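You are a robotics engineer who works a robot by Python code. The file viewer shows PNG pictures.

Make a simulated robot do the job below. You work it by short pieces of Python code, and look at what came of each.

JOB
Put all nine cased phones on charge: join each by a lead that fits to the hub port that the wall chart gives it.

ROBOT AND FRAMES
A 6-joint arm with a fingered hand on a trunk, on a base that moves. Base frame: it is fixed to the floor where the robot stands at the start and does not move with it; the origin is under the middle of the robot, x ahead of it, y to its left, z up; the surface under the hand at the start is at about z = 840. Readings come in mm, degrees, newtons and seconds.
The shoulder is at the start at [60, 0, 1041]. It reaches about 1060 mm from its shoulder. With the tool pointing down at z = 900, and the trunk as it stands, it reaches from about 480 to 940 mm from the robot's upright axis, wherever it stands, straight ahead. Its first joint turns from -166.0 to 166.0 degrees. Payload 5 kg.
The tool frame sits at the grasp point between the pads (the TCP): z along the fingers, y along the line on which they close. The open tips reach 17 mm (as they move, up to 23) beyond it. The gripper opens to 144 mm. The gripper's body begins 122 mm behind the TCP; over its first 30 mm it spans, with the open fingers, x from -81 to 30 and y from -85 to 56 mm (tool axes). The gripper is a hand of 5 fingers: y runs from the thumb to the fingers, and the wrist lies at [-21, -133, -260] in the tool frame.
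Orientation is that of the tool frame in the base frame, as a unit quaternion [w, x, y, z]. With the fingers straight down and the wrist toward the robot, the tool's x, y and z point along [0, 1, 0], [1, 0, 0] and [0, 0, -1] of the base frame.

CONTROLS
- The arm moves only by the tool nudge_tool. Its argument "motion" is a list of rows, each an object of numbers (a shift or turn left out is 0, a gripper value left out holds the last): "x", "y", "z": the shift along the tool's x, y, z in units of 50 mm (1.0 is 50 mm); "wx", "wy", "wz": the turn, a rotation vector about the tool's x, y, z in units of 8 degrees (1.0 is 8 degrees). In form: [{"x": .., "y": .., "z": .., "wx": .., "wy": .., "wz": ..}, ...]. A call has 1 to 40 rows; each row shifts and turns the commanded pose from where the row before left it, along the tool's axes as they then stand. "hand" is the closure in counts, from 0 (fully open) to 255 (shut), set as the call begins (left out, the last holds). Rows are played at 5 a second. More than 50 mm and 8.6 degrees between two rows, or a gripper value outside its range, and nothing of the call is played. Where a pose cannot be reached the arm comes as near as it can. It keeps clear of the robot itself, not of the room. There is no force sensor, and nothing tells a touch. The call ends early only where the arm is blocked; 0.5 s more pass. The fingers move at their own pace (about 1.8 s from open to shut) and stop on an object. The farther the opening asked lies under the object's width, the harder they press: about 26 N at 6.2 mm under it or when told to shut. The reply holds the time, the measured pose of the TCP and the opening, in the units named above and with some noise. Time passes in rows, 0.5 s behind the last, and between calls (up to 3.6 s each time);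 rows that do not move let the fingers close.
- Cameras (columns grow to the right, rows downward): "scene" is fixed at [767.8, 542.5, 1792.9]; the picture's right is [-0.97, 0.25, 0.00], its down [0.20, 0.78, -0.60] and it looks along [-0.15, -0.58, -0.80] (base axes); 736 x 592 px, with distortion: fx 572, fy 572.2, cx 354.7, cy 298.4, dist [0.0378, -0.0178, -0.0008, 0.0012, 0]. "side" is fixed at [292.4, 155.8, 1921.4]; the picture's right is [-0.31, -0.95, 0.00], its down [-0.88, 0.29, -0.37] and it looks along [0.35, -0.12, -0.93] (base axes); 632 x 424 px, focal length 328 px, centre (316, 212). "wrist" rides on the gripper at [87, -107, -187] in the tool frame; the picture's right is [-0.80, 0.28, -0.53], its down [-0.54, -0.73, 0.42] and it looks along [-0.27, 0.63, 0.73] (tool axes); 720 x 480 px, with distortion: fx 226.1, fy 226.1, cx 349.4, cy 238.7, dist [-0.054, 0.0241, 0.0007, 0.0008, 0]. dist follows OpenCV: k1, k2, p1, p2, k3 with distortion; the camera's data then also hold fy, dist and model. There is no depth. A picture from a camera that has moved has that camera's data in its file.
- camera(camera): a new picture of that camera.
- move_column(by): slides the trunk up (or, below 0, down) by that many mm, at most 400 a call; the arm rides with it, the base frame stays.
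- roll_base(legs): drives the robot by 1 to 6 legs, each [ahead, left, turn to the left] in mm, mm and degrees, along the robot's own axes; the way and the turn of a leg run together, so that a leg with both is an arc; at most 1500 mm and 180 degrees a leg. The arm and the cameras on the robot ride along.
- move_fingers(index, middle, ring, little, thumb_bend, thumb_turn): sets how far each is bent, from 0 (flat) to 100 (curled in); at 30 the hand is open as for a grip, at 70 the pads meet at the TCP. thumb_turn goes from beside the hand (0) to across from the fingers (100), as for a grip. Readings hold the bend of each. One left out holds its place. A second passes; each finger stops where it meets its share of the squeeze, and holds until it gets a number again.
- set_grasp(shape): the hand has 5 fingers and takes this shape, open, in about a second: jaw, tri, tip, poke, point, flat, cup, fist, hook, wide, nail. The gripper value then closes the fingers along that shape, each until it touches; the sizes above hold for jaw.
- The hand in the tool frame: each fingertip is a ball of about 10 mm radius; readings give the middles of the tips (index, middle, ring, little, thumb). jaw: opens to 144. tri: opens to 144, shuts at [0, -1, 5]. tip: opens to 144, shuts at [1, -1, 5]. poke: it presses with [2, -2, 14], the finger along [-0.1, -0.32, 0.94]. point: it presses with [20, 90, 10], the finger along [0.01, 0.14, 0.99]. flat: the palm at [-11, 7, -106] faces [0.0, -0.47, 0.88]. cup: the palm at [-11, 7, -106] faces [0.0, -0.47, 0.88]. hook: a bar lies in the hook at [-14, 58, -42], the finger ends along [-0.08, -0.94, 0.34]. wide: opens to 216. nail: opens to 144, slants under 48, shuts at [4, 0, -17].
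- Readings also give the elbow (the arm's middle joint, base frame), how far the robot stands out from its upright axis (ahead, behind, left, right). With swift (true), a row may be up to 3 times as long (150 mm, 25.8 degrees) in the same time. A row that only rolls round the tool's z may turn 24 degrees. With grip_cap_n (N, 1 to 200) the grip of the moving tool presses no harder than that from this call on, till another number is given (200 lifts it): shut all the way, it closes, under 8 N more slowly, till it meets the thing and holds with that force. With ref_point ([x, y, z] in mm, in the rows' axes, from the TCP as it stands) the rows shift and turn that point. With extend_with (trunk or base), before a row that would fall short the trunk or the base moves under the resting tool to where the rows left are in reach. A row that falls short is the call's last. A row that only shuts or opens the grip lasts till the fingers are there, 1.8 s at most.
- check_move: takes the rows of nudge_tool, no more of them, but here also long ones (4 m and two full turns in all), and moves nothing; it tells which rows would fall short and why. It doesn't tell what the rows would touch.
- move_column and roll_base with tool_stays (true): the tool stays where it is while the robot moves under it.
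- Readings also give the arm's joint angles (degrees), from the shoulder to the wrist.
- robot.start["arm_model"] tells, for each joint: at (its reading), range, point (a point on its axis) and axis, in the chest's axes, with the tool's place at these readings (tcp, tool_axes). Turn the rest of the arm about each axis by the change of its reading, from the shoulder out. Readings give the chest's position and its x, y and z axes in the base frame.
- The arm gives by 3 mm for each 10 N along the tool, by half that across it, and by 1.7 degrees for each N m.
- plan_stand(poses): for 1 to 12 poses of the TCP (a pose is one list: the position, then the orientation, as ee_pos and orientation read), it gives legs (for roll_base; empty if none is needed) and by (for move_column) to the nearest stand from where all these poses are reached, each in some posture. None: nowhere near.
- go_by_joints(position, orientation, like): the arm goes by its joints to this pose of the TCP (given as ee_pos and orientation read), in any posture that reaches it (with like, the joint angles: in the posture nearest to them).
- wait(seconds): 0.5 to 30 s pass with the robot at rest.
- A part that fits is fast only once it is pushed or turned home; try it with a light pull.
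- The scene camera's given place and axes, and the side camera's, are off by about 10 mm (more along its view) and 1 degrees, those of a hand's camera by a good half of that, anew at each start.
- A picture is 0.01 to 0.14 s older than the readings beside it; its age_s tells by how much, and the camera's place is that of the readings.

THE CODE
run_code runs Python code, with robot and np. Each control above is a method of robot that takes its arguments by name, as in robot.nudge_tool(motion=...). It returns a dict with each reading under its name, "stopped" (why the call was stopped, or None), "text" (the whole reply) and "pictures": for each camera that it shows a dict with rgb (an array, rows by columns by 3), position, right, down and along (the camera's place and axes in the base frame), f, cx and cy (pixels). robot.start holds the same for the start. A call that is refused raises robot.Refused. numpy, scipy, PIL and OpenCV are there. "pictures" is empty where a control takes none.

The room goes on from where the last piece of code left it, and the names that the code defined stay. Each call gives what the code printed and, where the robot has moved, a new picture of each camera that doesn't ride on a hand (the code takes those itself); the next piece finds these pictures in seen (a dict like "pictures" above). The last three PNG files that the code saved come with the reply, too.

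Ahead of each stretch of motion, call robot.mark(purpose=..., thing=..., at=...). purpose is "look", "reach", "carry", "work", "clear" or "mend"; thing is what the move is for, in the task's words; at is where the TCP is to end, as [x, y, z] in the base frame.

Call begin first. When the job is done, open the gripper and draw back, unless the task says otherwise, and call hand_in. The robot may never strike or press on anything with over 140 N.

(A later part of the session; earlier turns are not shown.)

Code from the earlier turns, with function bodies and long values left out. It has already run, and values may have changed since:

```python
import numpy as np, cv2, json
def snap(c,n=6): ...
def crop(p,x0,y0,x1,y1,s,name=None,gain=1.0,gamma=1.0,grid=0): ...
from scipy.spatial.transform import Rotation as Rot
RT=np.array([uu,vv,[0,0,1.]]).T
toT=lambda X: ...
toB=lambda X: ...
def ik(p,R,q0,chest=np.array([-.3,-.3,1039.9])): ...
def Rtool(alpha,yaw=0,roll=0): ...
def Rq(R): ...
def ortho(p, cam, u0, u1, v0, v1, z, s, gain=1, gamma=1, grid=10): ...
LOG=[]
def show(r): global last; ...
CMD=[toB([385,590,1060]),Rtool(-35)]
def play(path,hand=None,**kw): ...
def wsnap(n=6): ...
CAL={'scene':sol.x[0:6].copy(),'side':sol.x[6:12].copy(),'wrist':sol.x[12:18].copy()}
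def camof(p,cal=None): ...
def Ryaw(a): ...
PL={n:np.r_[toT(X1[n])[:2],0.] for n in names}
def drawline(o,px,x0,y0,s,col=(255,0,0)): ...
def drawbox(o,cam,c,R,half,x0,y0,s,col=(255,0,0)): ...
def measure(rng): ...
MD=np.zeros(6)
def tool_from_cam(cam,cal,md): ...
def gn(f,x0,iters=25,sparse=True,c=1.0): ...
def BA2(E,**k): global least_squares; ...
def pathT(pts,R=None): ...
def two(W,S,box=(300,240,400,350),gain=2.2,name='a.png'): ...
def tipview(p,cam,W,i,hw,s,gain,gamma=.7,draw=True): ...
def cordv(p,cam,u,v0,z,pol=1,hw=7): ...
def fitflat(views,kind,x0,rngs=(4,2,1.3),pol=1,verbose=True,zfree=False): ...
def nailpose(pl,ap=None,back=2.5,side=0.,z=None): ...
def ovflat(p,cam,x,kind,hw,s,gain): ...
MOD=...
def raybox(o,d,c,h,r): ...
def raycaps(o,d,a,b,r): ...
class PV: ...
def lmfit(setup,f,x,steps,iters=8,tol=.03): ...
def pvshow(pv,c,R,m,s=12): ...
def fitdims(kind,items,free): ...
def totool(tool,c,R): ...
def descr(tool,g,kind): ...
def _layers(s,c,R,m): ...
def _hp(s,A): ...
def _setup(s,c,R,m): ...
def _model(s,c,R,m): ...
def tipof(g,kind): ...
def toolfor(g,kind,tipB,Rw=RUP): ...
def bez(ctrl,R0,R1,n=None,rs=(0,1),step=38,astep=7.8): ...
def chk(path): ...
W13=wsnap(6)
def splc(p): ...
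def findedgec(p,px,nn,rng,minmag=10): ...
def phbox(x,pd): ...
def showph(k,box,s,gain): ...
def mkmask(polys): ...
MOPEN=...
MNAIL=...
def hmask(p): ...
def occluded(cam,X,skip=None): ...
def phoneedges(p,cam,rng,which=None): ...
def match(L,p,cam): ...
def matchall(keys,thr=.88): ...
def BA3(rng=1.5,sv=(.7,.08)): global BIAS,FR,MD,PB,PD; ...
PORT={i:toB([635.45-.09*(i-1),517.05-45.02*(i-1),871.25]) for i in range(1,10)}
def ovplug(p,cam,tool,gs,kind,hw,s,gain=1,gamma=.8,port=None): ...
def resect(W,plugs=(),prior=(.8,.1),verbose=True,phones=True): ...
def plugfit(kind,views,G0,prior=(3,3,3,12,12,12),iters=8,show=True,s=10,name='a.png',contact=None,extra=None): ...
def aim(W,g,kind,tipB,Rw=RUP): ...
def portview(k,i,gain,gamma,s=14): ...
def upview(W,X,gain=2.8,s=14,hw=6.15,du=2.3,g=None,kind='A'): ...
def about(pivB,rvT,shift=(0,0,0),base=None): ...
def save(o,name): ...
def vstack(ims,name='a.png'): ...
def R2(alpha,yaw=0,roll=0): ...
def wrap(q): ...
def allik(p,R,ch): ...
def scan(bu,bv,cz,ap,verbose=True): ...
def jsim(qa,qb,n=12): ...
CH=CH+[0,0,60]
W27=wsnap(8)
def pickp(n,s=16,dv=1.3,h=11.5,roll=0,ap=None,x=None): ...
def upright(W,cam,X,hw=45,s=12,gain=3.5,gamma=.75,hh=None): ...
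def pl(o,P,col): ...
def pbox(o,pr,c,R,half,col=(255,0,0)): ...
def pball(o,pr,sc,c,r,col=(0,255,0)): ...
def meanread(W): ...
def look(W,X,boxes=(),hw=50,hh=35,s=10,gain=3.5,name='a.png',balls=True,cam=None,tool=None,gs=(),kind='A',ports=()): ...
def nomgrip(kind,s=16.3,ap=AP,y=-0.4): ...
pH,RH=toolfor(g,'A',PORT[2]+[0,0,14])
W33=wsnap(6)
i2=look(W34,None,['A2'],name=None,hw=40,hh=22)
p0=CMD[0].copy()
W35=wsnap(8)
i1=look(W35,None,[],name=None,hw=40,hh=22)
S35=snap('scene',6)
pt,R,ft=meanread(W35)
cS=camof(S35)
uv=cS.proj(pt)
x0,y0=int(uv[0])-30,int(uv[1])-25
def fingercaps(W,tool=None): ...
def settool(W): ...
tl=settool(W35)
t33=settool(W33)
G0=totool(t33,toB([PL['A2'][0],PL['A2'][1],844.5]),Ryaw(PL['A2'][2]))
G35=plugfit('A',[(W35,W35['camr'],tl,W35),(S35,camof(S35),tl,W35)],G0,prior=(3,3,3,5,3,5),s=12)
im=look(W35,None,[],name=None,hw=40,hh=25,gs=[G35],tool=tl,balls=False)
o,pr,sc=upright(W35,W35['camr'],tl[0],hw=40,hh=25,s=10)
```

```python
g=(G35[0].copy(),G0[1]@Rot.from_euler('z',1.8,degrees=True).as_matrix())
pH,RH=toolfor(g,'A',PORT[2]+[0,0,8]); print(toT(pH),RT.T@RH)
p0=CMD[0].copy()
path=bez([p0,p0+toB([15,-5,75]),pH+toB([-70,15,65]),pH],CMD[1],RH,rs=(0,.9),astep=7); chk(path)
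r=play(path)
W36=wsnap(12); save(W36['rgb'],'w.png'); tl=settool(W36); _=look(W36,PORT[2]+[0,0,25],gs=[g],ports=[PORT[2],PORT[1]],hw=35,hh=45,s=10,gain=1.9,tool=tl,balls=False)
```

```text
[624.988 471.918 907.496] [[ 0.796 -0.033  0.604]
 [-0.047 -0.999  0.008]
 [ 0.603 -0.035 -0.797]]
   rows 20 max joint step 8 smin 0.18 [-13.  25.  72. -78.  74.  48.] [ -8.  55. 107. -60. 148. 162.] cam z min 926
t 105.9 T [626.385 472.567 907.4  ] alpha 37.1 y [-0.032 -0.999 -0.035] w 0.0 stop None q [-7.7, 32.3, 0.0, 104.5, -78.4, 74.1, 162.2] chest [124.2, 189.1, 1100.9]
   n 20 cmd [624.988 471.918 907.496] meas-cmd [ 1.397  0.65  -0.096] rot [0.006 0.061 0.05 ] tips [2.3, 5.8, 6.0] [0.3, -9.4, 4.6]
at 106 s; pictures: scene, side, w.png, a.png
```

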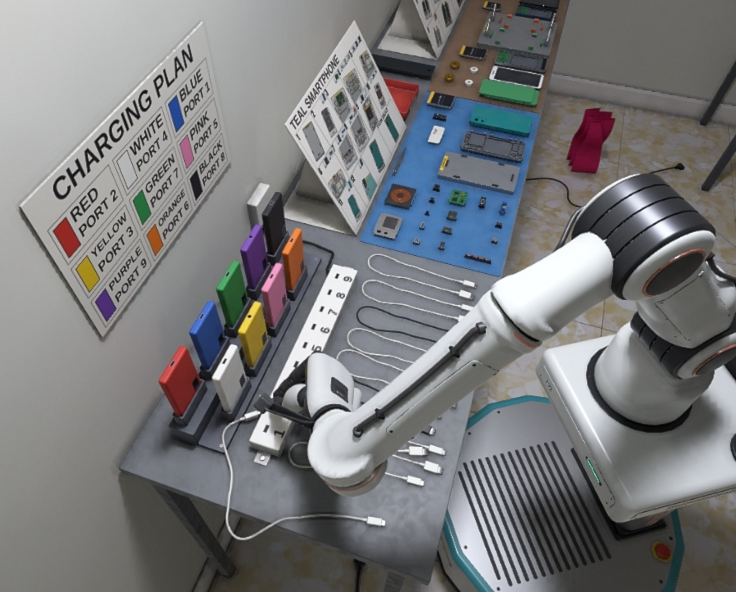

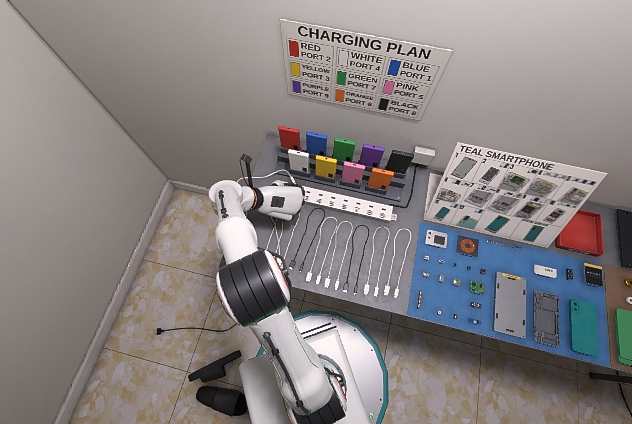

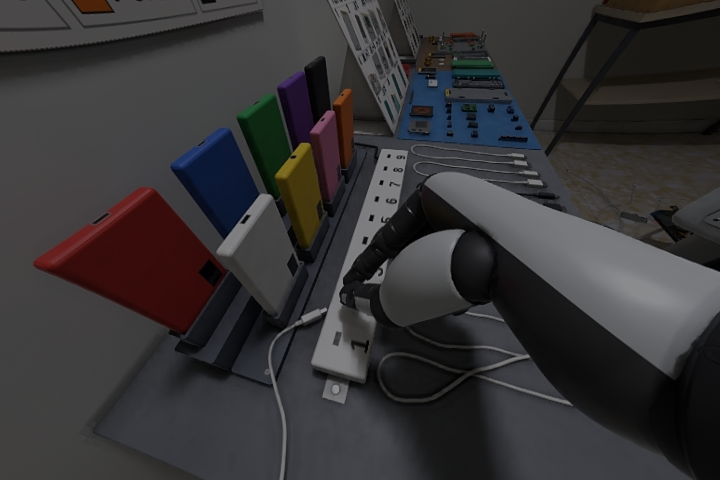

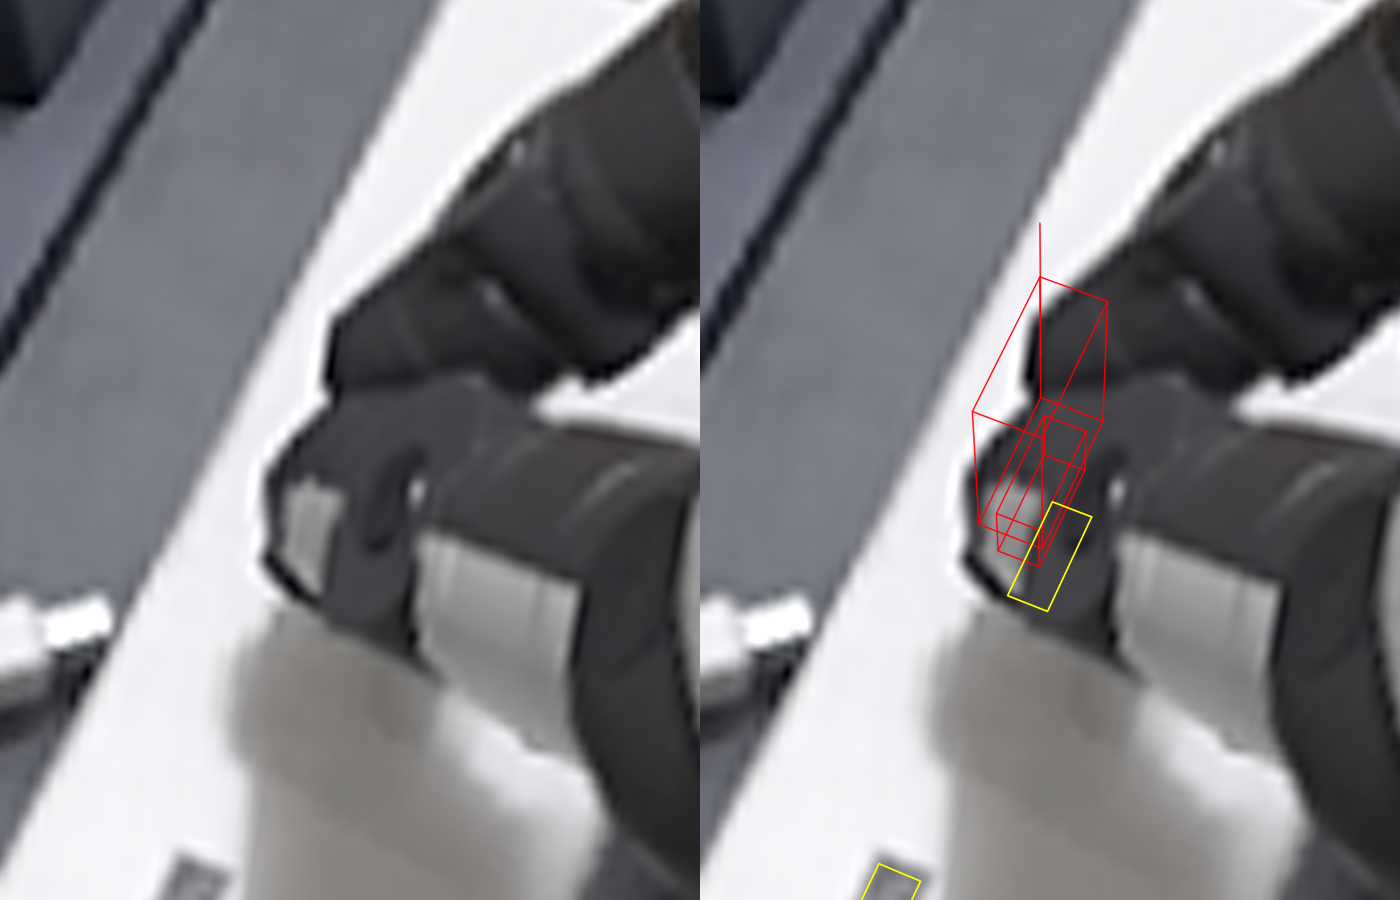

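```python
S36=snap('scene',10); D36=snap('side',10)
o=ortho(S36,camof(S36),300,620,360,660,845,3,gain=1.1,grid=20); o2=ortho(D36,camof(D36),300,620,360,660,845,3,gain=1.1,grid=20); save(np.hstack([o,o2]),'a.png')
```

```text
at 106 s; pictures: a.png
```

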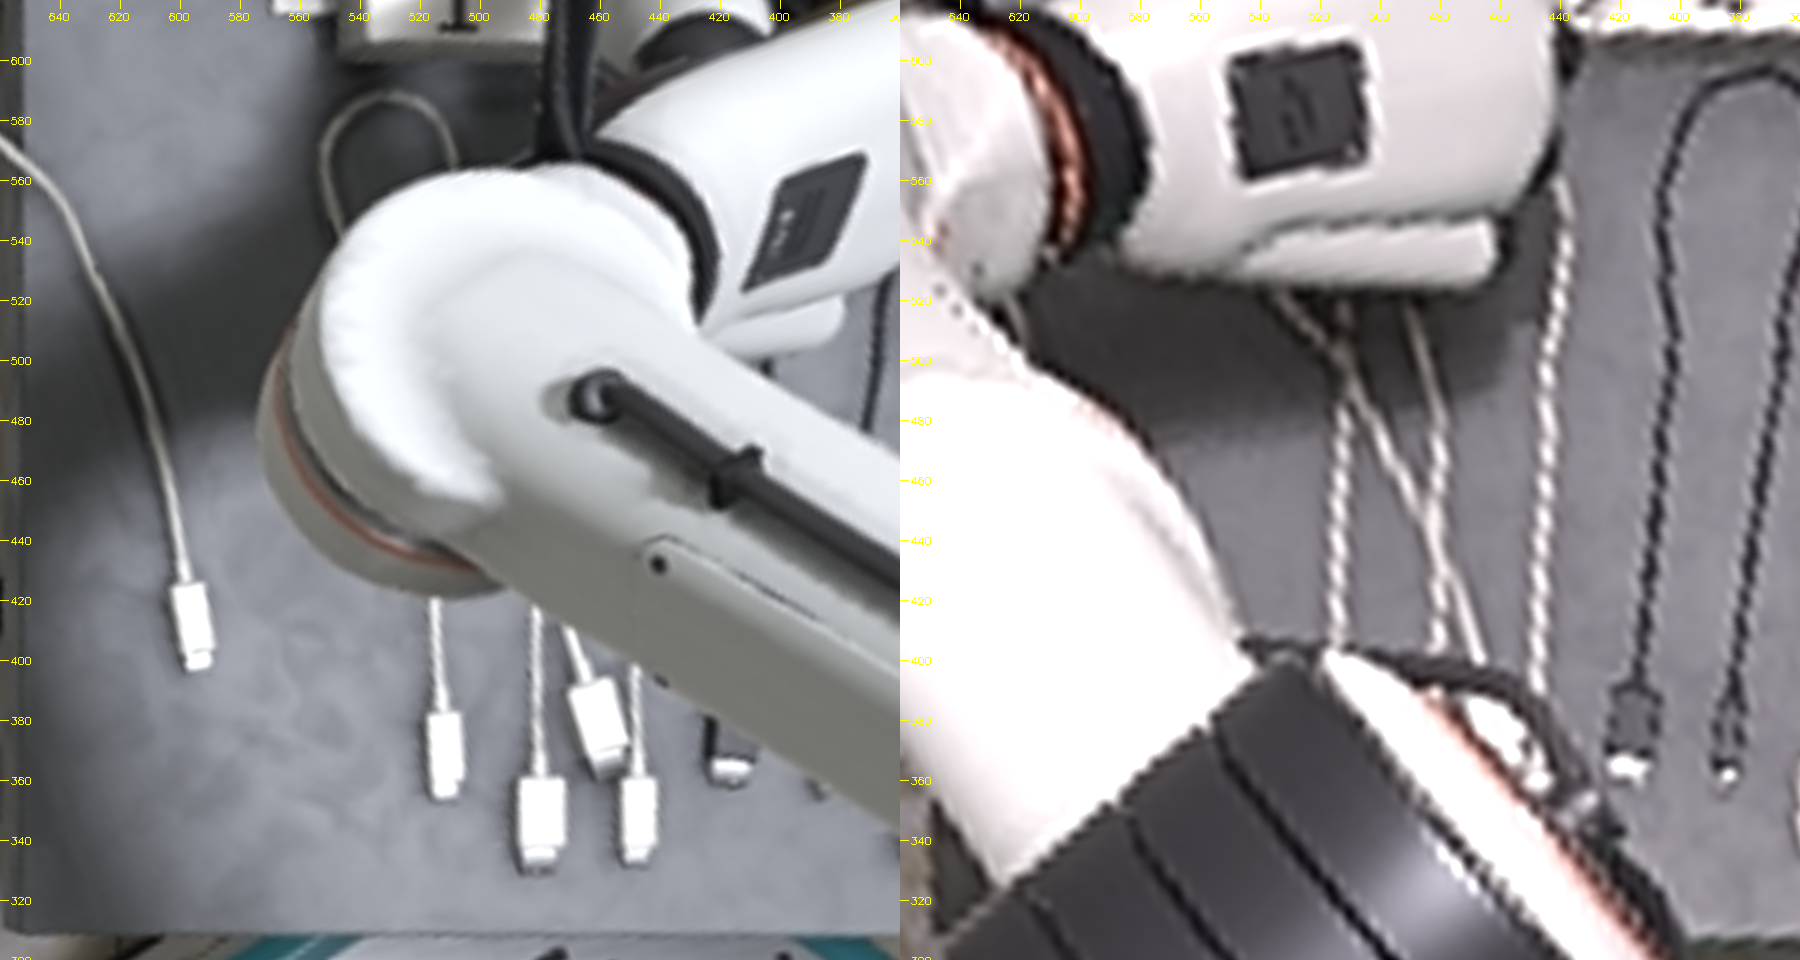

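```python
tiles=[]
for nm in ['W14','W15','W16','W17','W18','W19','W20','W21','W22','W23','W24']:
    W=globals()[nm]; c=W.get('camr') or camof(W); rd=W['read']
    o,pr,sc=upright(W,c,PORT[1]+[0,0,9],hw=15,hh=15,s=14,gain=2.4)
    pbox(o,pr,PORT[1],RT,np.array([3.25,7,0]),(255,255,0)) if nm=='W14' else None
    R=RT.T@rd['cmd'][1]
    cv2.putText(o,nm+' '+str(toT(rd['cmd'][0]).round(1)),(3,16),0,.55,(255,0,0),2)
    cv2.putText(o,'dz %.1f yaw %.1f'%(rd['ee_pos'][2]-rd['cmd'][0][2],np.degrees(np.arctan2(-R[0,1],R[1,1]))),(3,36),0,.55,(255,0,0),2); tiles.append(o)
tiles.append(tiles[0]*0)
save(np.vstack([np.hstack(tiles[i:i+4]) for i in (0,4,8)]),'a.png')
```

```text
at 106 s; pictures: a.png
```

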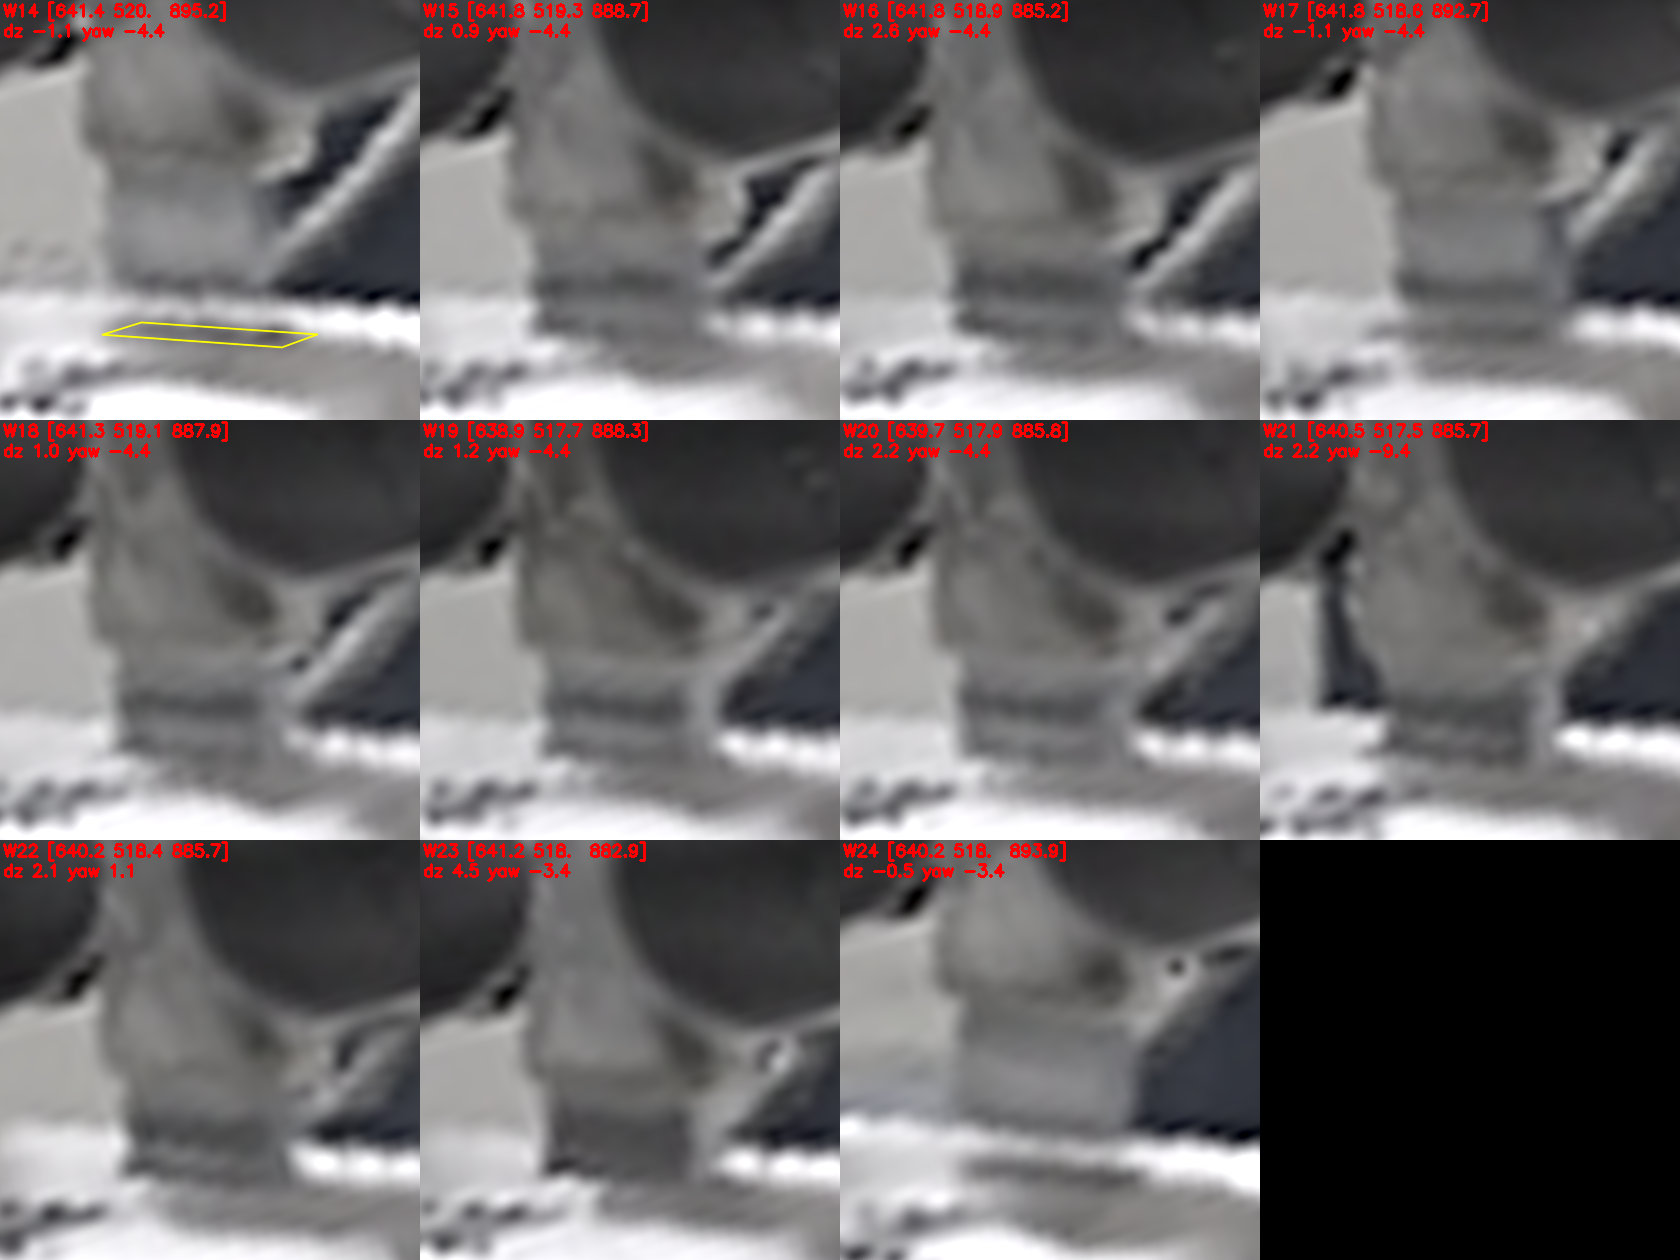

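```python
def gnail(theta,s=17,off=10.0):
    # theta: angle of the tip direction from tool z toward tool +x
    t=np.radians(theta); d=np.array([np.sin(t),0,np.cos(t)]); bdir=np.array([-np.cos(t),0,np.sin(t)])*np.sign(theta)
    ball=np.array([4.5,-2.8,-16.3]); c=ball+bdir*off+d*(s-12); ex=-d; ez=-bdir
    return c,np.array([ex,np.cross(ez,ex),ez]).T
W=W13; tl=W.get('tool') or settool(W); cam=W.get('camr') or camof(W)
tiles=[]
for th in (60,-55,-60,-70):
    g_=gnail(th); m=MOD['A']; uv=cam.proj(tl[0]+tl[1]@np.array([0,0,-8])); x0,y0=int(uv[0])-35,int(uv[1])-38
    o=crop(W,x0,y0,x0+75,y0+75,9,gain=3,gamma=.8); cc=tl[0]+tl[1]@g_[0]; Rg=tl[1]@g_[1]
    drawbox(o,cam,cc,Rg,m[:3],x0,y0,9); drawbox(o,cam,cc-Rg[:,0]*(m[0]+m[4]/2),Rg,np.array([m[4]/2,m[5],m[6]]),x0,y0,9,(0,255,0)); tiles.append(o)
save(np.vstack([np.hstack(tiles[:2]),np.hstack(tiles[2:])]),'a.png'); save(crop(W13,200,120,560,420,3,gain=2.5,gamma=.8),'b.png')
```

```text
at 106 s; pictures: a.png, b.png
```

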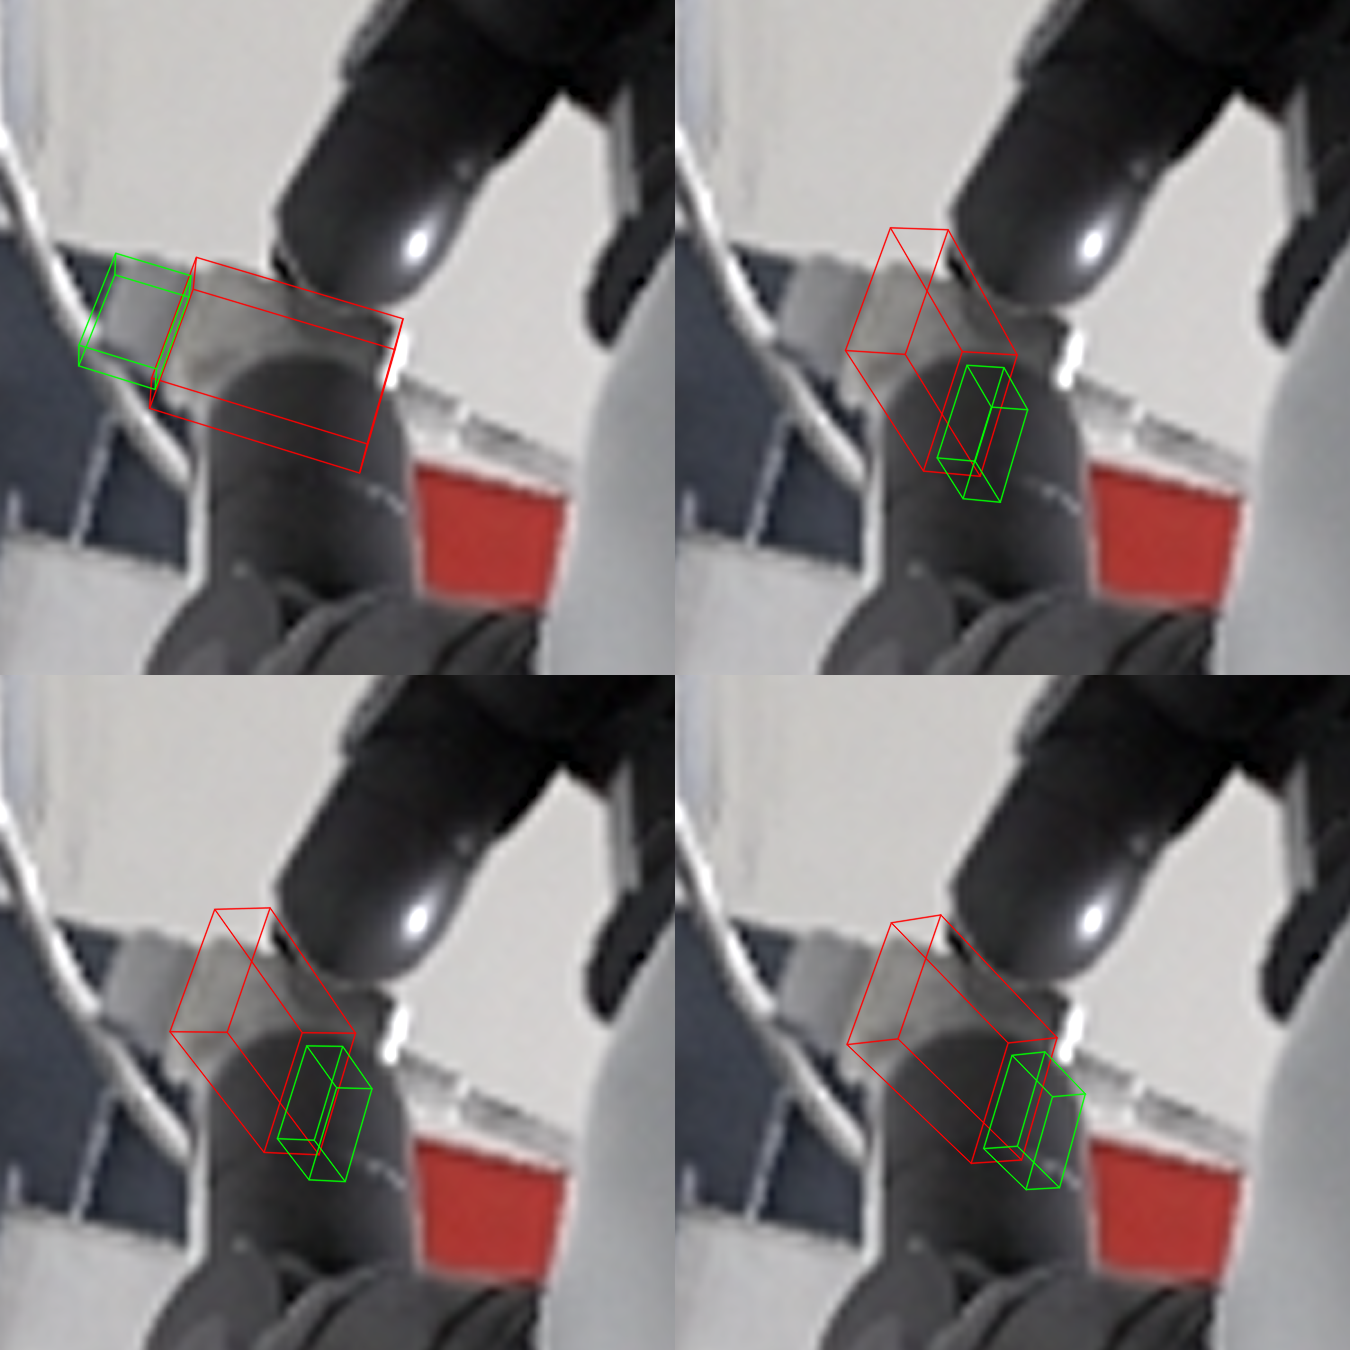

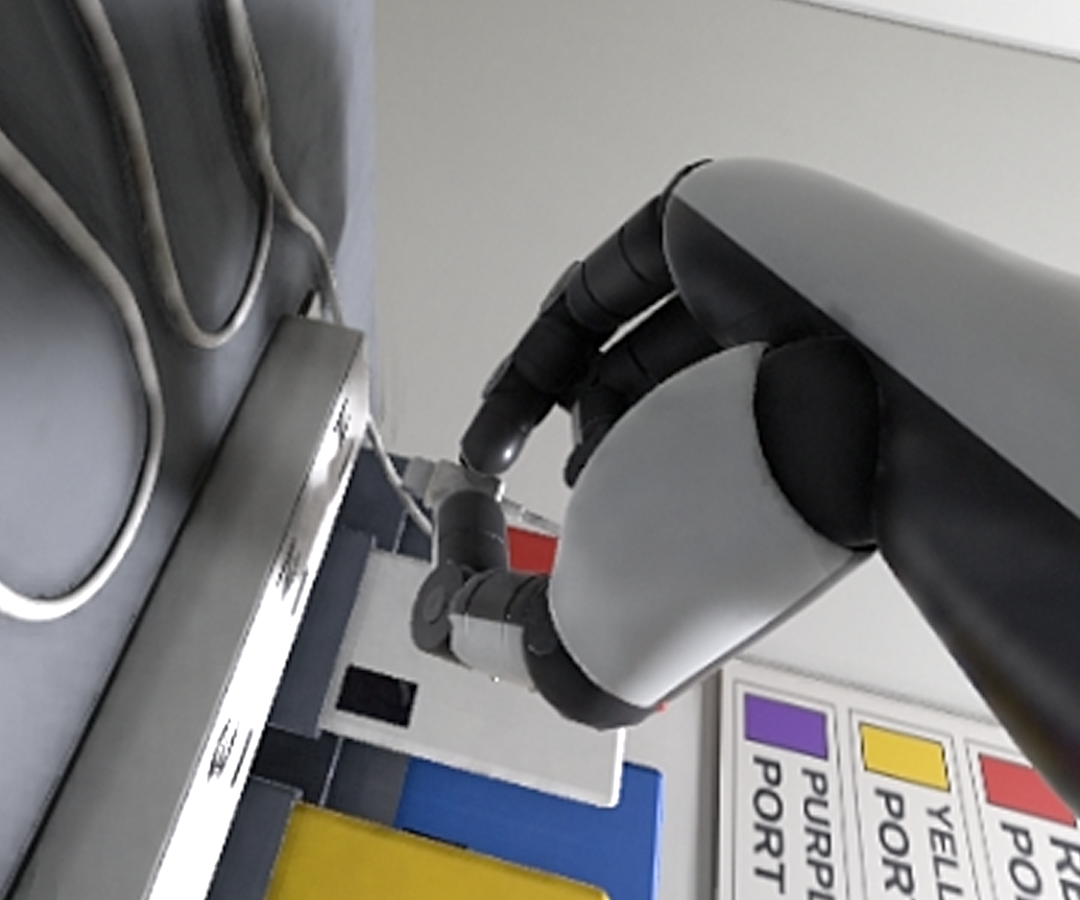

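```python
def gmid(theta,s=16.5,ball=(0.8,-1.2,4.5)):
    t=np.radians(theta); d=np.array([np.sin(t),0,np.cos(t)]); bdir=np.array([-np.cos(t),0,np.sin(t)])
    c=np.array(ball)+d*(s-12); ex=-d; ez=-bdir
    return c,np.array([ex,np.cross(ez,ex),ez]).T
W=W35; tl=W['tool']; cam=W['camr']; tiles=[]
for th in (20,30,40,50):
    g_=gmid(th); m=MOD['A']; uv=cam.proj(tl[0]+tl[1]@np.array([0,0,5])); x0,y0=int(uv[0])-35,int(uv[1])-30
    o=crop(W,x0,y0,x0+60,y0+65,7,gain=3,gamma=.8); cc=tl[0]+tl[1]@g_[0]; Rg=tl[1]@g_[1]
    drawbox(o,cam,cc,Rg,m[:3],x0,y0,7); drawbox(o,cam,cc-Rg[:,0]*(m[0]+m[4]/2),Rg,np.array([m[4]/2,m[5],m[6]]),x0,y0,7,(0,255,0)); tiles.append(o)
save(np.hstack(tiles),'a.png')
print(LOG[14]['joint angles'],LOG[16]['joint angles'])
q1a=np.array(LOG[14]['joint angles']); q1b=np.array(LOG[16]['joint angles'])
def best(p,R,ch,seeds):
    out=[]
    for s_ in seeds:
        q,e,s=ik(p,R,s_,ch); q[[4,6]]=(q[[4,6]]+180)%360-180
        if e<1e-3: out.append((q,s))
    return out
for bu,bv,cz in [(0,225,1100),(-80,225,1100),(-80,225,1170),(-80,225,1000)]:
    ch=toB([bu,bv,cz]); print(bu,bv,cz)
    for n,p,a,sd in [('e540',[292,540,835],0,q1a),('e350',[292,350,835],0,q1a),('e350-20',[292,350,835],-20,q1a),('e65',[292,65,835],0,q1a),('p1',[632,517,895],35,q1b),('p9',[632,157,895],35,q1b),('red',[766,525,1050],35,q1b),('white',[708,478,1015],35,q1b),('black',[766,149,1050],35,q1b)]:
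        q,e,s=ik(toB(p),Rtool(a),sd,ch); print('   ',n,q.round(),'e%.3f s%.2f'%(e,s))
```

```text
[7.1, 30.7, 0.0, 105.8, -106.2, -75.7, 114.1] [11.2, 15.6, 0.0, 132.4, -8.9, -46.5, -45.4]
0 225 1100
    e540 [  3.   8.   0. 146. -90. -37.  56.] e0.000 s0.22
    e350 [  42.    3.    0.  152. -111.  -54.   49.] e0.000 s0.35
    e350-20 [  39.   17.    0.  137. -119.  -68.   75.] e0.000 s0.46
    e65 [  84.   21.    0.  126. -134.  -77.   44.] e0.000 s0.45
    p1 [ 17.  23.   0. 117. -76. -32.  16.] e0.000 s0.18
    p9 [ 60.  28.   0. 109. -98. -65.  23.] e0.000 s0.36
    red [  20.   29.    0.   83. -117.  -45.   70.] e0.000 s0.25
    white [  23.   21.    0.  100. -107.  -42.   53.] e0.000 s0.25
    black [  55.   34.    0.   75. -105.  -79.   58.] e0.000 s0.30
-80 225 1100
    e540 [  9.  16.   0. 134. -99. -42.  63.] e0.000 s0.26
    e350 [  40.   13.    0.  139. -112.  -56.   55.] e0.000 s0.37
    e350-20 [  38.   25.    0.  123. -119.  -73.   82.] e0.000 s0.44
    e65 [  76.   27.    0.  116. -129.  -80.   51.] e0.000 s0.42
    p1 [ 19.  33.   0. 102. -89. -33.  30.] e0.000 s0.19
    p9 [ 57.  37.   0.  94. -99. -65.  31.] e0.000 s0.34
    red [  21.   43.    0.   61. -121.  -53.   80.] e0.000 s0.23
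    white [  25.   33.    0.   82. -113.  -47.   62.] e0.000 s0.26
    black [  53.   50.    0.   49. -106.  -85.   70.] e0.000 s0.20
-80 225 1170
    e540 [  9.  27.   0. 133. -85. -39.  45.] e0.000 s0.23
    e350 [  40.   25.    0.  138. -104.  -49.   39.] e0.000 s0.32
    e350-20 [  38.   36.    0.  122. -118.  -65.   73.] e0.000 s0.41
    e65 [  76.   36.    0.  115. -130.  -71.   44.] e0.000 s0.41
    p1 [ 19.  40.   0. 101. -76. -33.  15.] e0.000 s0.19
    p9 [ 57.  44.   0.  94. -96. -62.  23.] e0.000 s0.32
    red [  21.   46.    0.   65. -117.  -46.   69.] e0.000 s0.23
    white [  25.   37.    0.   85. -105.  -42.   50.] e0.000 s0.24
    black [  53.   52.    0.   55. -106.  -78.   61.] e0.000 s0.22
-80 225 1000
    e540 [   9.    2.    0.  132. -113.  -50.   87.] e0.000 s0.33
    e350 [  40.   -2.    0.  137. -117.  -70.   75.] e0.000 s0.45
    e350-20 [  38.   13.    0.  123. -118.  -86.   96.] e0.000 s0.47
    e65 [  76.   16.    0.  114. -125.  -94.   63.] e0.000 s0.43
    p1 [  19.   24.    0.   99. -107.  -37.   52.] e0.000 s0.22
    p9 [  57.   29.    0.   91. -103.  -72.   44.] e0.000 s0.34
    red [  21.   42.    0.   47. -125.  -65.   95.] e0.000 s0.19
    white [  25.   29.    0.   74. -120.  -56.   78.] e0.000 s0.28
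    black [  53.   53.    0.   30. -103.  -99.   88.] e0.000 s0.10
at 106 s; pictures: a.png
```

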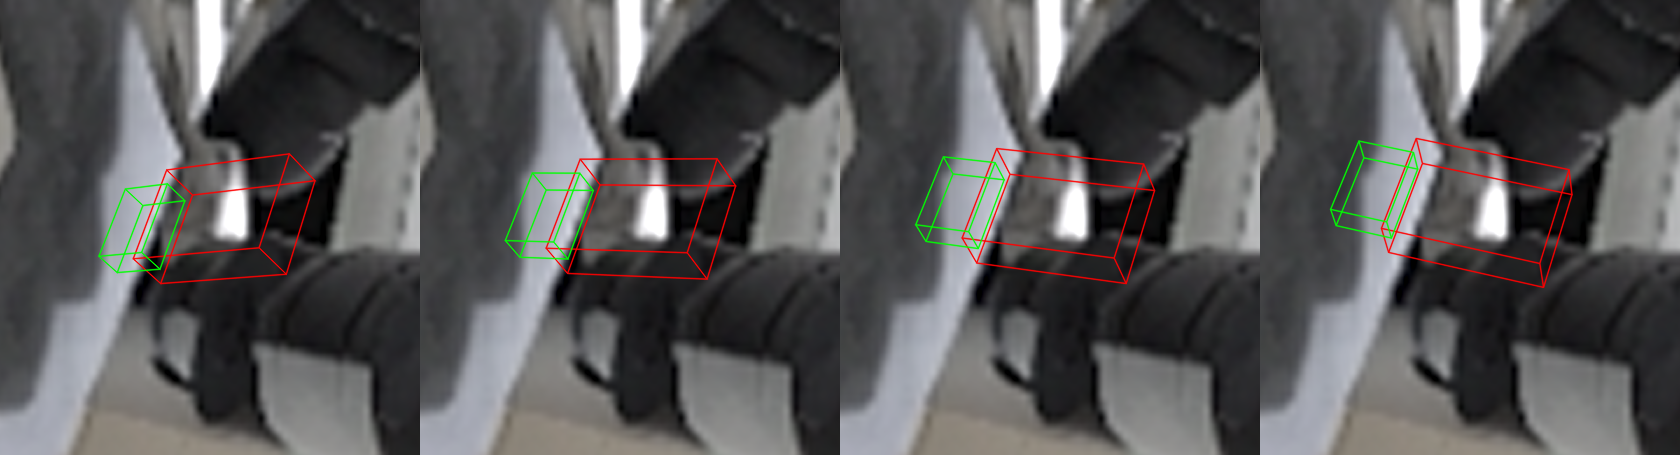

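```python
cS=camof(S36)
xA2=fitflat([(S36,cS,(0,1,2,3))],'A',[381,461.5,18]); xC2=fitflat([(S36,cS,(0,1,2,3))],'C',[371,512,3])
for n in ('A3','C3'): fitflat([(S36,cS,(0,1,2,3))],n[0],PL[n])
save(np.hstack([ovflat(S36,cS,xA2,'A',22,14,1),ovflat(S36,cS,xC2,'C',22,14,1)]),'a.png')
PL['A2']=xA2[:3].copy(); PL['C2']=xC2[:3].copy()
qn=np.array(last['joint angles'])
for A,al in [([590,480,1010],30),([590,480,1040],20)]:
    qa,e,s=ik(toB(A),R2(al),qn,CH); CH0=CH.copy(); CH=toB([-70,200,1100.5])
    qb,e2,s2=ik(toB([388,463,950]),Rtool(0,18),q1a,CH); print(qa.round(),qb.round(),s2); jsim(qa,qb); CH=CH0
print(toB([-70,200,0])[:2]-np.array(last['robot x, y, heading'][:2]),last['robot x, y, heading'])
```

```text
flat A [380.122 461.338  16.415 848.008] cost 21.5/30
flat C [370.75  512.104   3.81  847.059] cost 1.7/24
flat A [349.151 480.547   0.571 848.008] cost 2.2/27
flat C [349.263 447.825  -0.073 847.059] cost 2.4/25
[ -9.  21.   0. 102. -74.  87. 139.] [  20.   16.    0.  112. -117.  -75.   83.] 0.41242142403733195
  0.00 [ 519.  455. 1010.] dline 0 zmin 995 umax 549 z at umax 1027 [-74.  87. 139.]
  0.09 [ 570.  475. 1017.] dline 27 zmin 1006 umax 625 z at umax 1039 [-78.  73. 134.]
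  0.18 [ 606.  500. 1024.] dline 55 zmin 1013 umax 680 z at umax 1051 [-82.  58. 129.]
  0.27 [ 626.  526. 1028.] dline 82 zmin 1010 umax 713 z at umax 1060 [-85.  43. 123.]
  0.36 [ 631.  550. 1027.] dline 106 zmin 1004 umax 722 z at umax 1062 [-89.  28. 118.]
  0.45 [ 622.  569. 1022.] dline 124 zmin 995 umax 707 z at umax 1057 [-93.  14. 113.]
  0.55 [ 601.  580. 1012.] dline 133 zmin 985 umax 705 z at umax 1053 [-97.  -1. 108.]
  0.64 [569. 580. 999.] dline 131 zmin 975 umax 684 z at umax 1045 [-101.  -16.  103.]
  0.73 [529. 569. 983.] dline 118 zmin 966 umax 643 z at umax 1031 [-105.  -30.   98.]
  0.82 [484. 546. 969.] dline 91 zmin 958 umax 586 z at umax 1013 [-109.  -45.   93.]
  0.91 [436. 510. 957.] dline 51 zmin 947 umax 516 z at umax 994 [-113.  -60.   88.]
  1.00 [388. 463. 950.] dline 0 zmin 940 umax 485 z at umax 1100 [-117.  -75.   83.]
[ -7.  22.   0.  93. -70.  97. 119.] [  20.   16.    0.  112. -117.  -75.   83.] 0.41242142403733195
  0.00 [ 519.  455. 1040.] dline 0 zmin 1031 umax 554 z at umax 1266 [-70.  97. 119.]
  0.09 [ 580.  458. 1051.] dline 27 zmin 1041 umax 636 z at umax 1071 [-74.  82. 116.]
  0.18 [ 626.  472. 1061.] dline 49 zmin 1045 umax 700 z at umax 1090 [-78.  66. 113.]
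  0.27 [ 656.  492. 1068.] dline 70 zmin 1043 umax 742 z at umax 1104 [-83.  50. 109.]
  0.36 [ 669.  517. 1069.] dline 92 zmin 1037 umax 758 z at umax 1109 [-87.  35. 106.]
  0.45 [ 665.  540. 1062.] dline 112 zmin 1027 umax 748 z at umax 1102 [-91.  19. 103.]
  0.55 [ 645.  558. 1048.] dline 126 zmin 1014 umax 743 z at umax 1104 [-96.   3.  99.]
  0.64 [ 611.  566. 1028.] dline 130 zmin 998 umax 719 z at umax 1088 [-100.  -12.   96.]
  0.73 [ 564.  562. 1005.] dline 121 zmin 983 umax 673 z at umax 1063 [-104.  -28.   93.]
  0.82 [509. 544. 981.] dline 97 zmin 969 umax 608 z at umax 1033 [-108.  -43.   89.]
  0.91 [449. 511. 962.] dline 56 zmin 952 umax 527 z at umax 1003 [-113.  -59.   86.]
  1.00 [388. 463. 950.] dline 0 zmin 940 umax 485 z at umax 1100 [-117.  -75.   83.]
[-74.48   16.456] [124.3, 189.5, -0.1]
at 106 s; pictures: a.png
```

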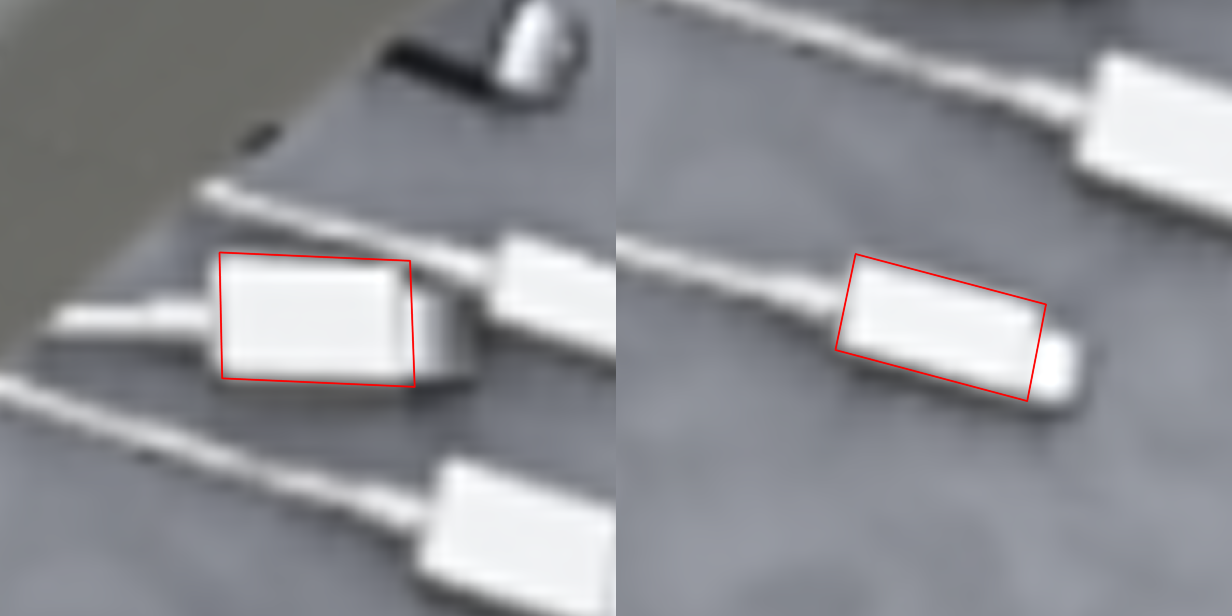

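```python
cD=camof(D36); o=crop(D36,150,300,420,424,5,gain=1.1)
t=np.linspace(0,2*np.pi,200)
for cxy,col in ((np.array([124.3,189.5]),(0,255,0)),(toB([-70,200,0])[:2],(255,0,0))):
    for z in (30,):
        P=np.c_[cxy[0]+319*np.cos(t),cxy[1]+319*np.sin(t),0*t+z]; drawline(o,cD.proj(P),150,300,5,col)
save(o,'a.png'); save(np.vstack([crop(W27,0,240,360,480,3,gain=2)]),'b.png')
```

```text
at 106 s; pictures: a.png, b.png
```

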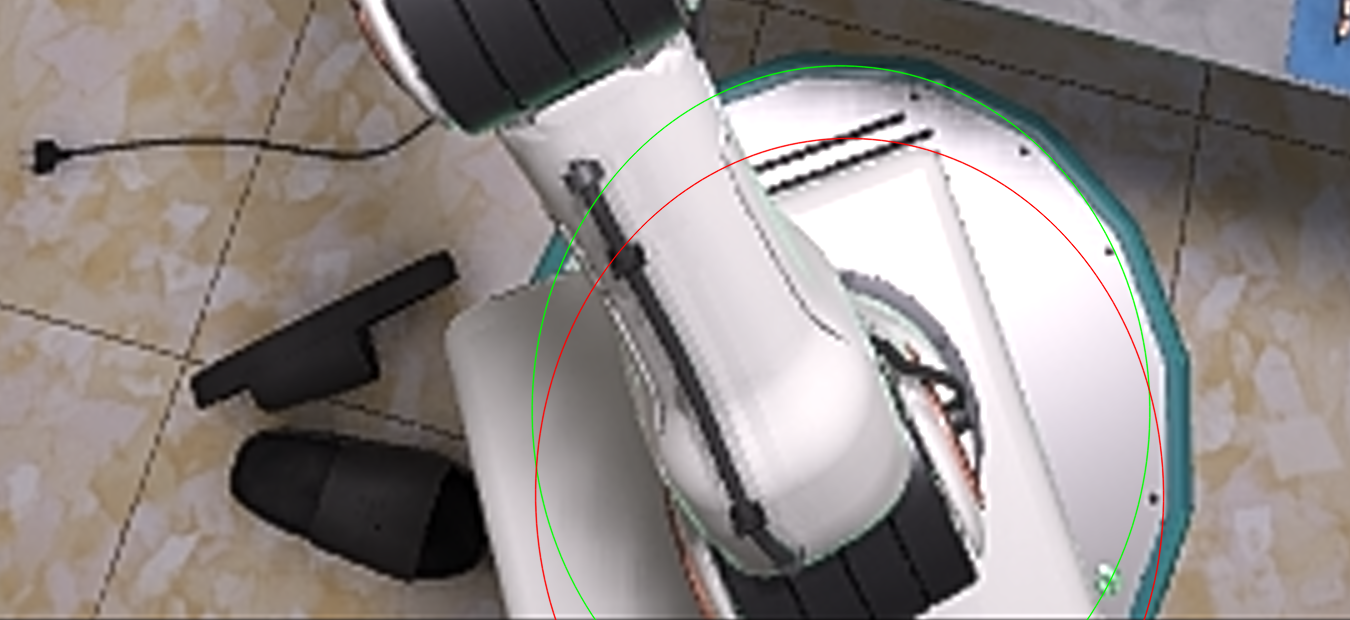

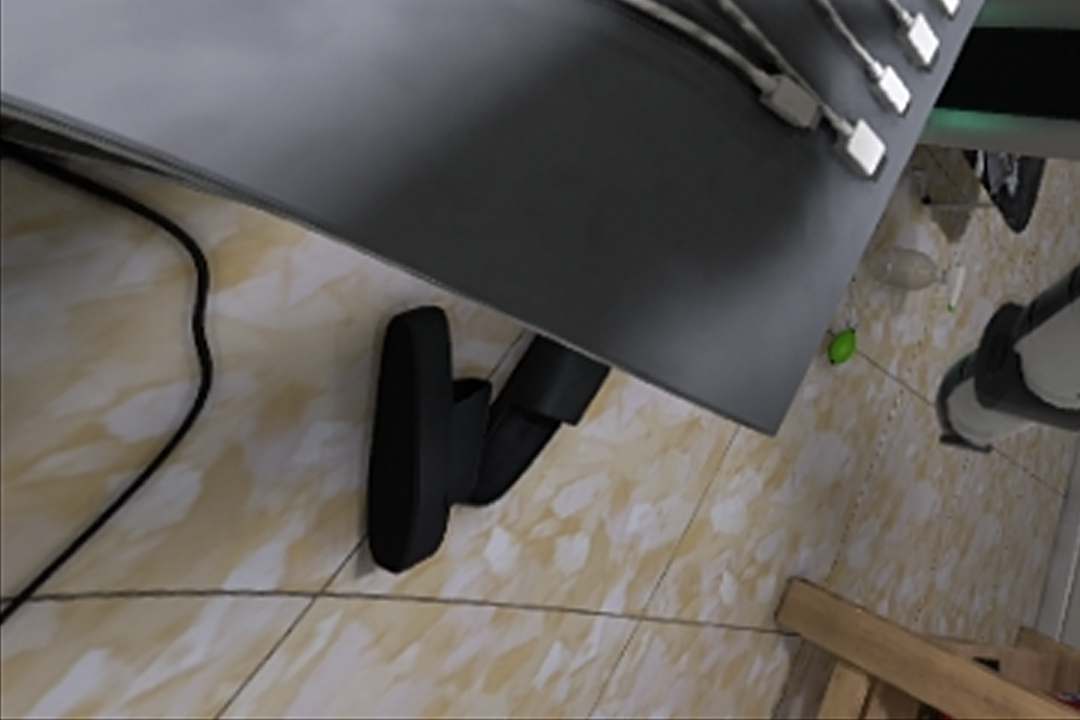

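```python
robot.mark(purpose='mend',thing='hub plug of lead 2',at=toB([385,463,857]).round().tolist())
path=bez([CMD[0],toB([615,474,970]),toB([590,480,1010])],CMD[1],R2(30)); chk(path)
r=play(path,hand=214)
r=show(robot.roll_base(legs=[[-74,14,0]])); print(r['robot x, y, heading'],r['stopped'])
CH=np.array(r['chest position']); print(toT(CH))
pB=toB([386,463,935]); RB=Rtool(0,16.5); qb,e2,s2=ik(pB,RB,q1a,CH)
if r['stopped'] is None:
    r=show(robot.go_by_joints(position=pB.tolist(),orientation=list(map(float,Rq(RB))),like=qb.tolist()))
    CMD[0]=pB.copy(); CMD[1]=RB.copy(); LOG[-1]['cmd']=(pB.copy(),RB.copy()); print(toT(np.array(r['ee_pos'])-CMD[0]))
    W37=wsnap(10); save(W37['rgb'],'w.png')
```

```text
rows 4 max joint step 7 smin 0.38 [ -9.  21. 102. -77.  77. 139.] [ -8.  29. 104. -74.  87. 157.] cam z min 1140
t 107.3 T [ 589.752  479.127 1010.1  ] alpha 30.0 y [ 0.001 -1.     0.002] w 21.9 stop None q [-9.5, 20.9, 0.0, 102.4, -73.7, 87.1, 138.7] chest [124.1, 189.1, 1100.9]
   n 4 cmd [ 590.  480. 1010.] meas-cmd [-0.248 -0.873  0.1  ] rot [-0.102  0.015  0.042] tips [0.0, 21.2, 5.5] [-0.4, -22.6, 4.4]
t 108.5 T [ 523.101  451.628 1009.   ] alpha 30.0 y [ 0.002 -1.     0.004] w 21.9 stop None q [-9.5, 21.0, 0.0, 102.4, -73.7, 87.0, 138.8] chest [51.5, 202.4, 1100.5]
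[48.9, 202.5, -0.5] None
[ -66.658  197.926 1100.5  ]
t 114.4 T [386.842 462.716 935.2  ] alpha -0.3 y [-0.283  0.959  0.001] w 21.9 stop None q [19.3, 16.3, 0.0, 113.7, -116.5, -71.6, 81.2] chest [49.4, 202.8, 1100.8]
[ 0.842 -0.284  0.2  ]
at 114 s; pictures: scene, side, w.png
```

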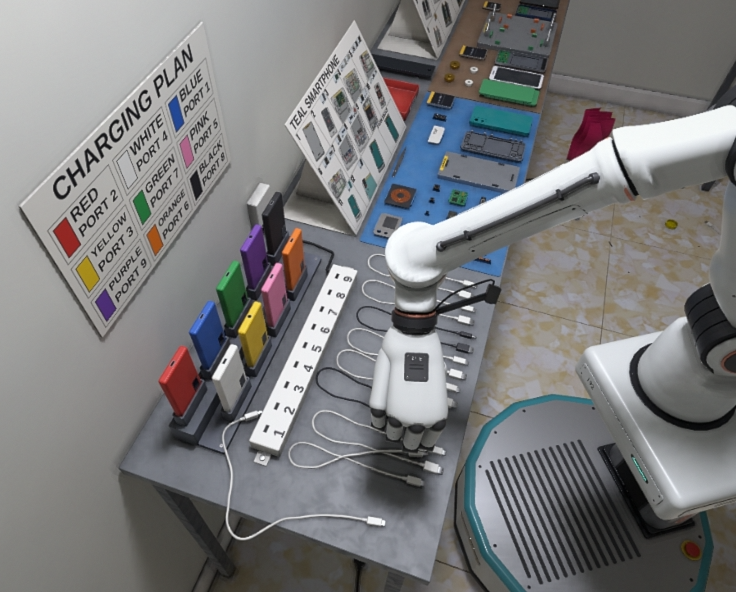

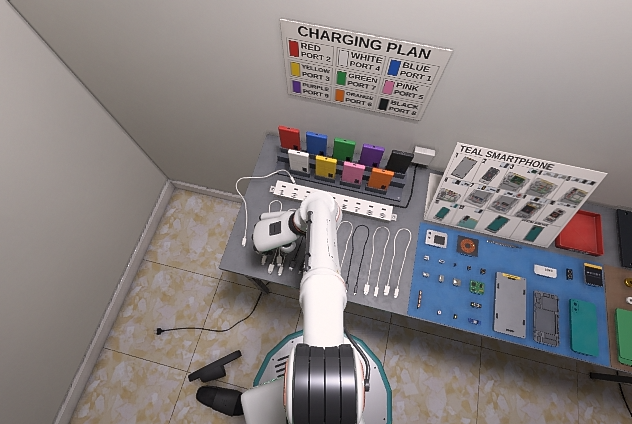

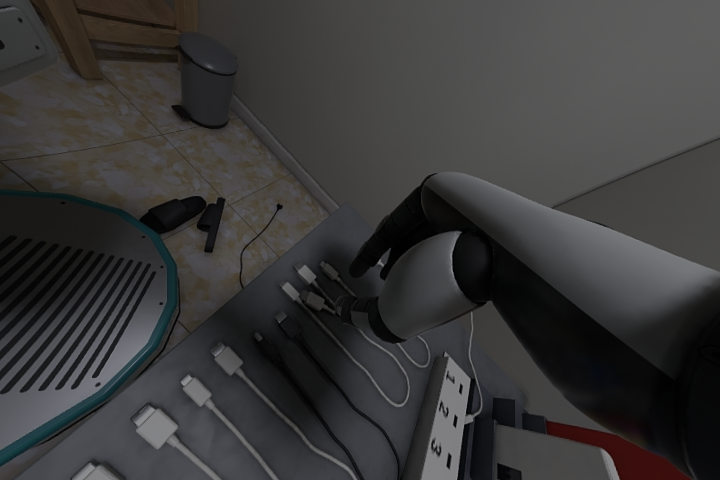

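```python
MTIP=mkmask([[(700,560),(690,540),(730,490),(790,420),(835,385),(850,345),(900,335),(1440,520),(1440,960),(1250,860),(1010,640),(980,605),(880,650),(790,695),(750,680),(700,650),(670,630),(668,590),(700,585),(750,590)]])
def hmask(p):
    if p['cam']!='wrist': return None
    if p['read']['gripper_width']>80: return MOPEN
    return MTIP if p['read']['shape']=='tip' else MNAIL
c=resect(W37,['A3','C3','A5','C5','A6'],phones=False)
xA2=fitflat([(W37,c,(0,1,2,3)),(S36,camof(S36),(0,1,2,3))],'A',PL['A2'])
fitflat([(W37,c,(0,1,2,3))],'A',PL['A2'])
o=ortho(W37,c,290,430,330,560,845,5,gain=2.6,grid=10); S37=snap('scene',8); o2=ortho(S37,camof(S37),290,430,430,660,841,5,gain=1.2,grid=10)
save(np.vstack([o,o2]),'a.png')
```

```text
resect n 21 5 cost 95/324 d [-0.41  -1.497  0.704 -0.047  0.099  0.018] tool [385.12  461.667 936.041] -cmd [-0.88  -1.333  1.041] rot [ 0.037  0.162 -0.039]
flat A [380.867 461.515  16.303 848.017] cost 80.6/67
flat A [381.085 461.318  15.753 848.013] cost 57.2/38
at 114 s; pictures: a.png
```

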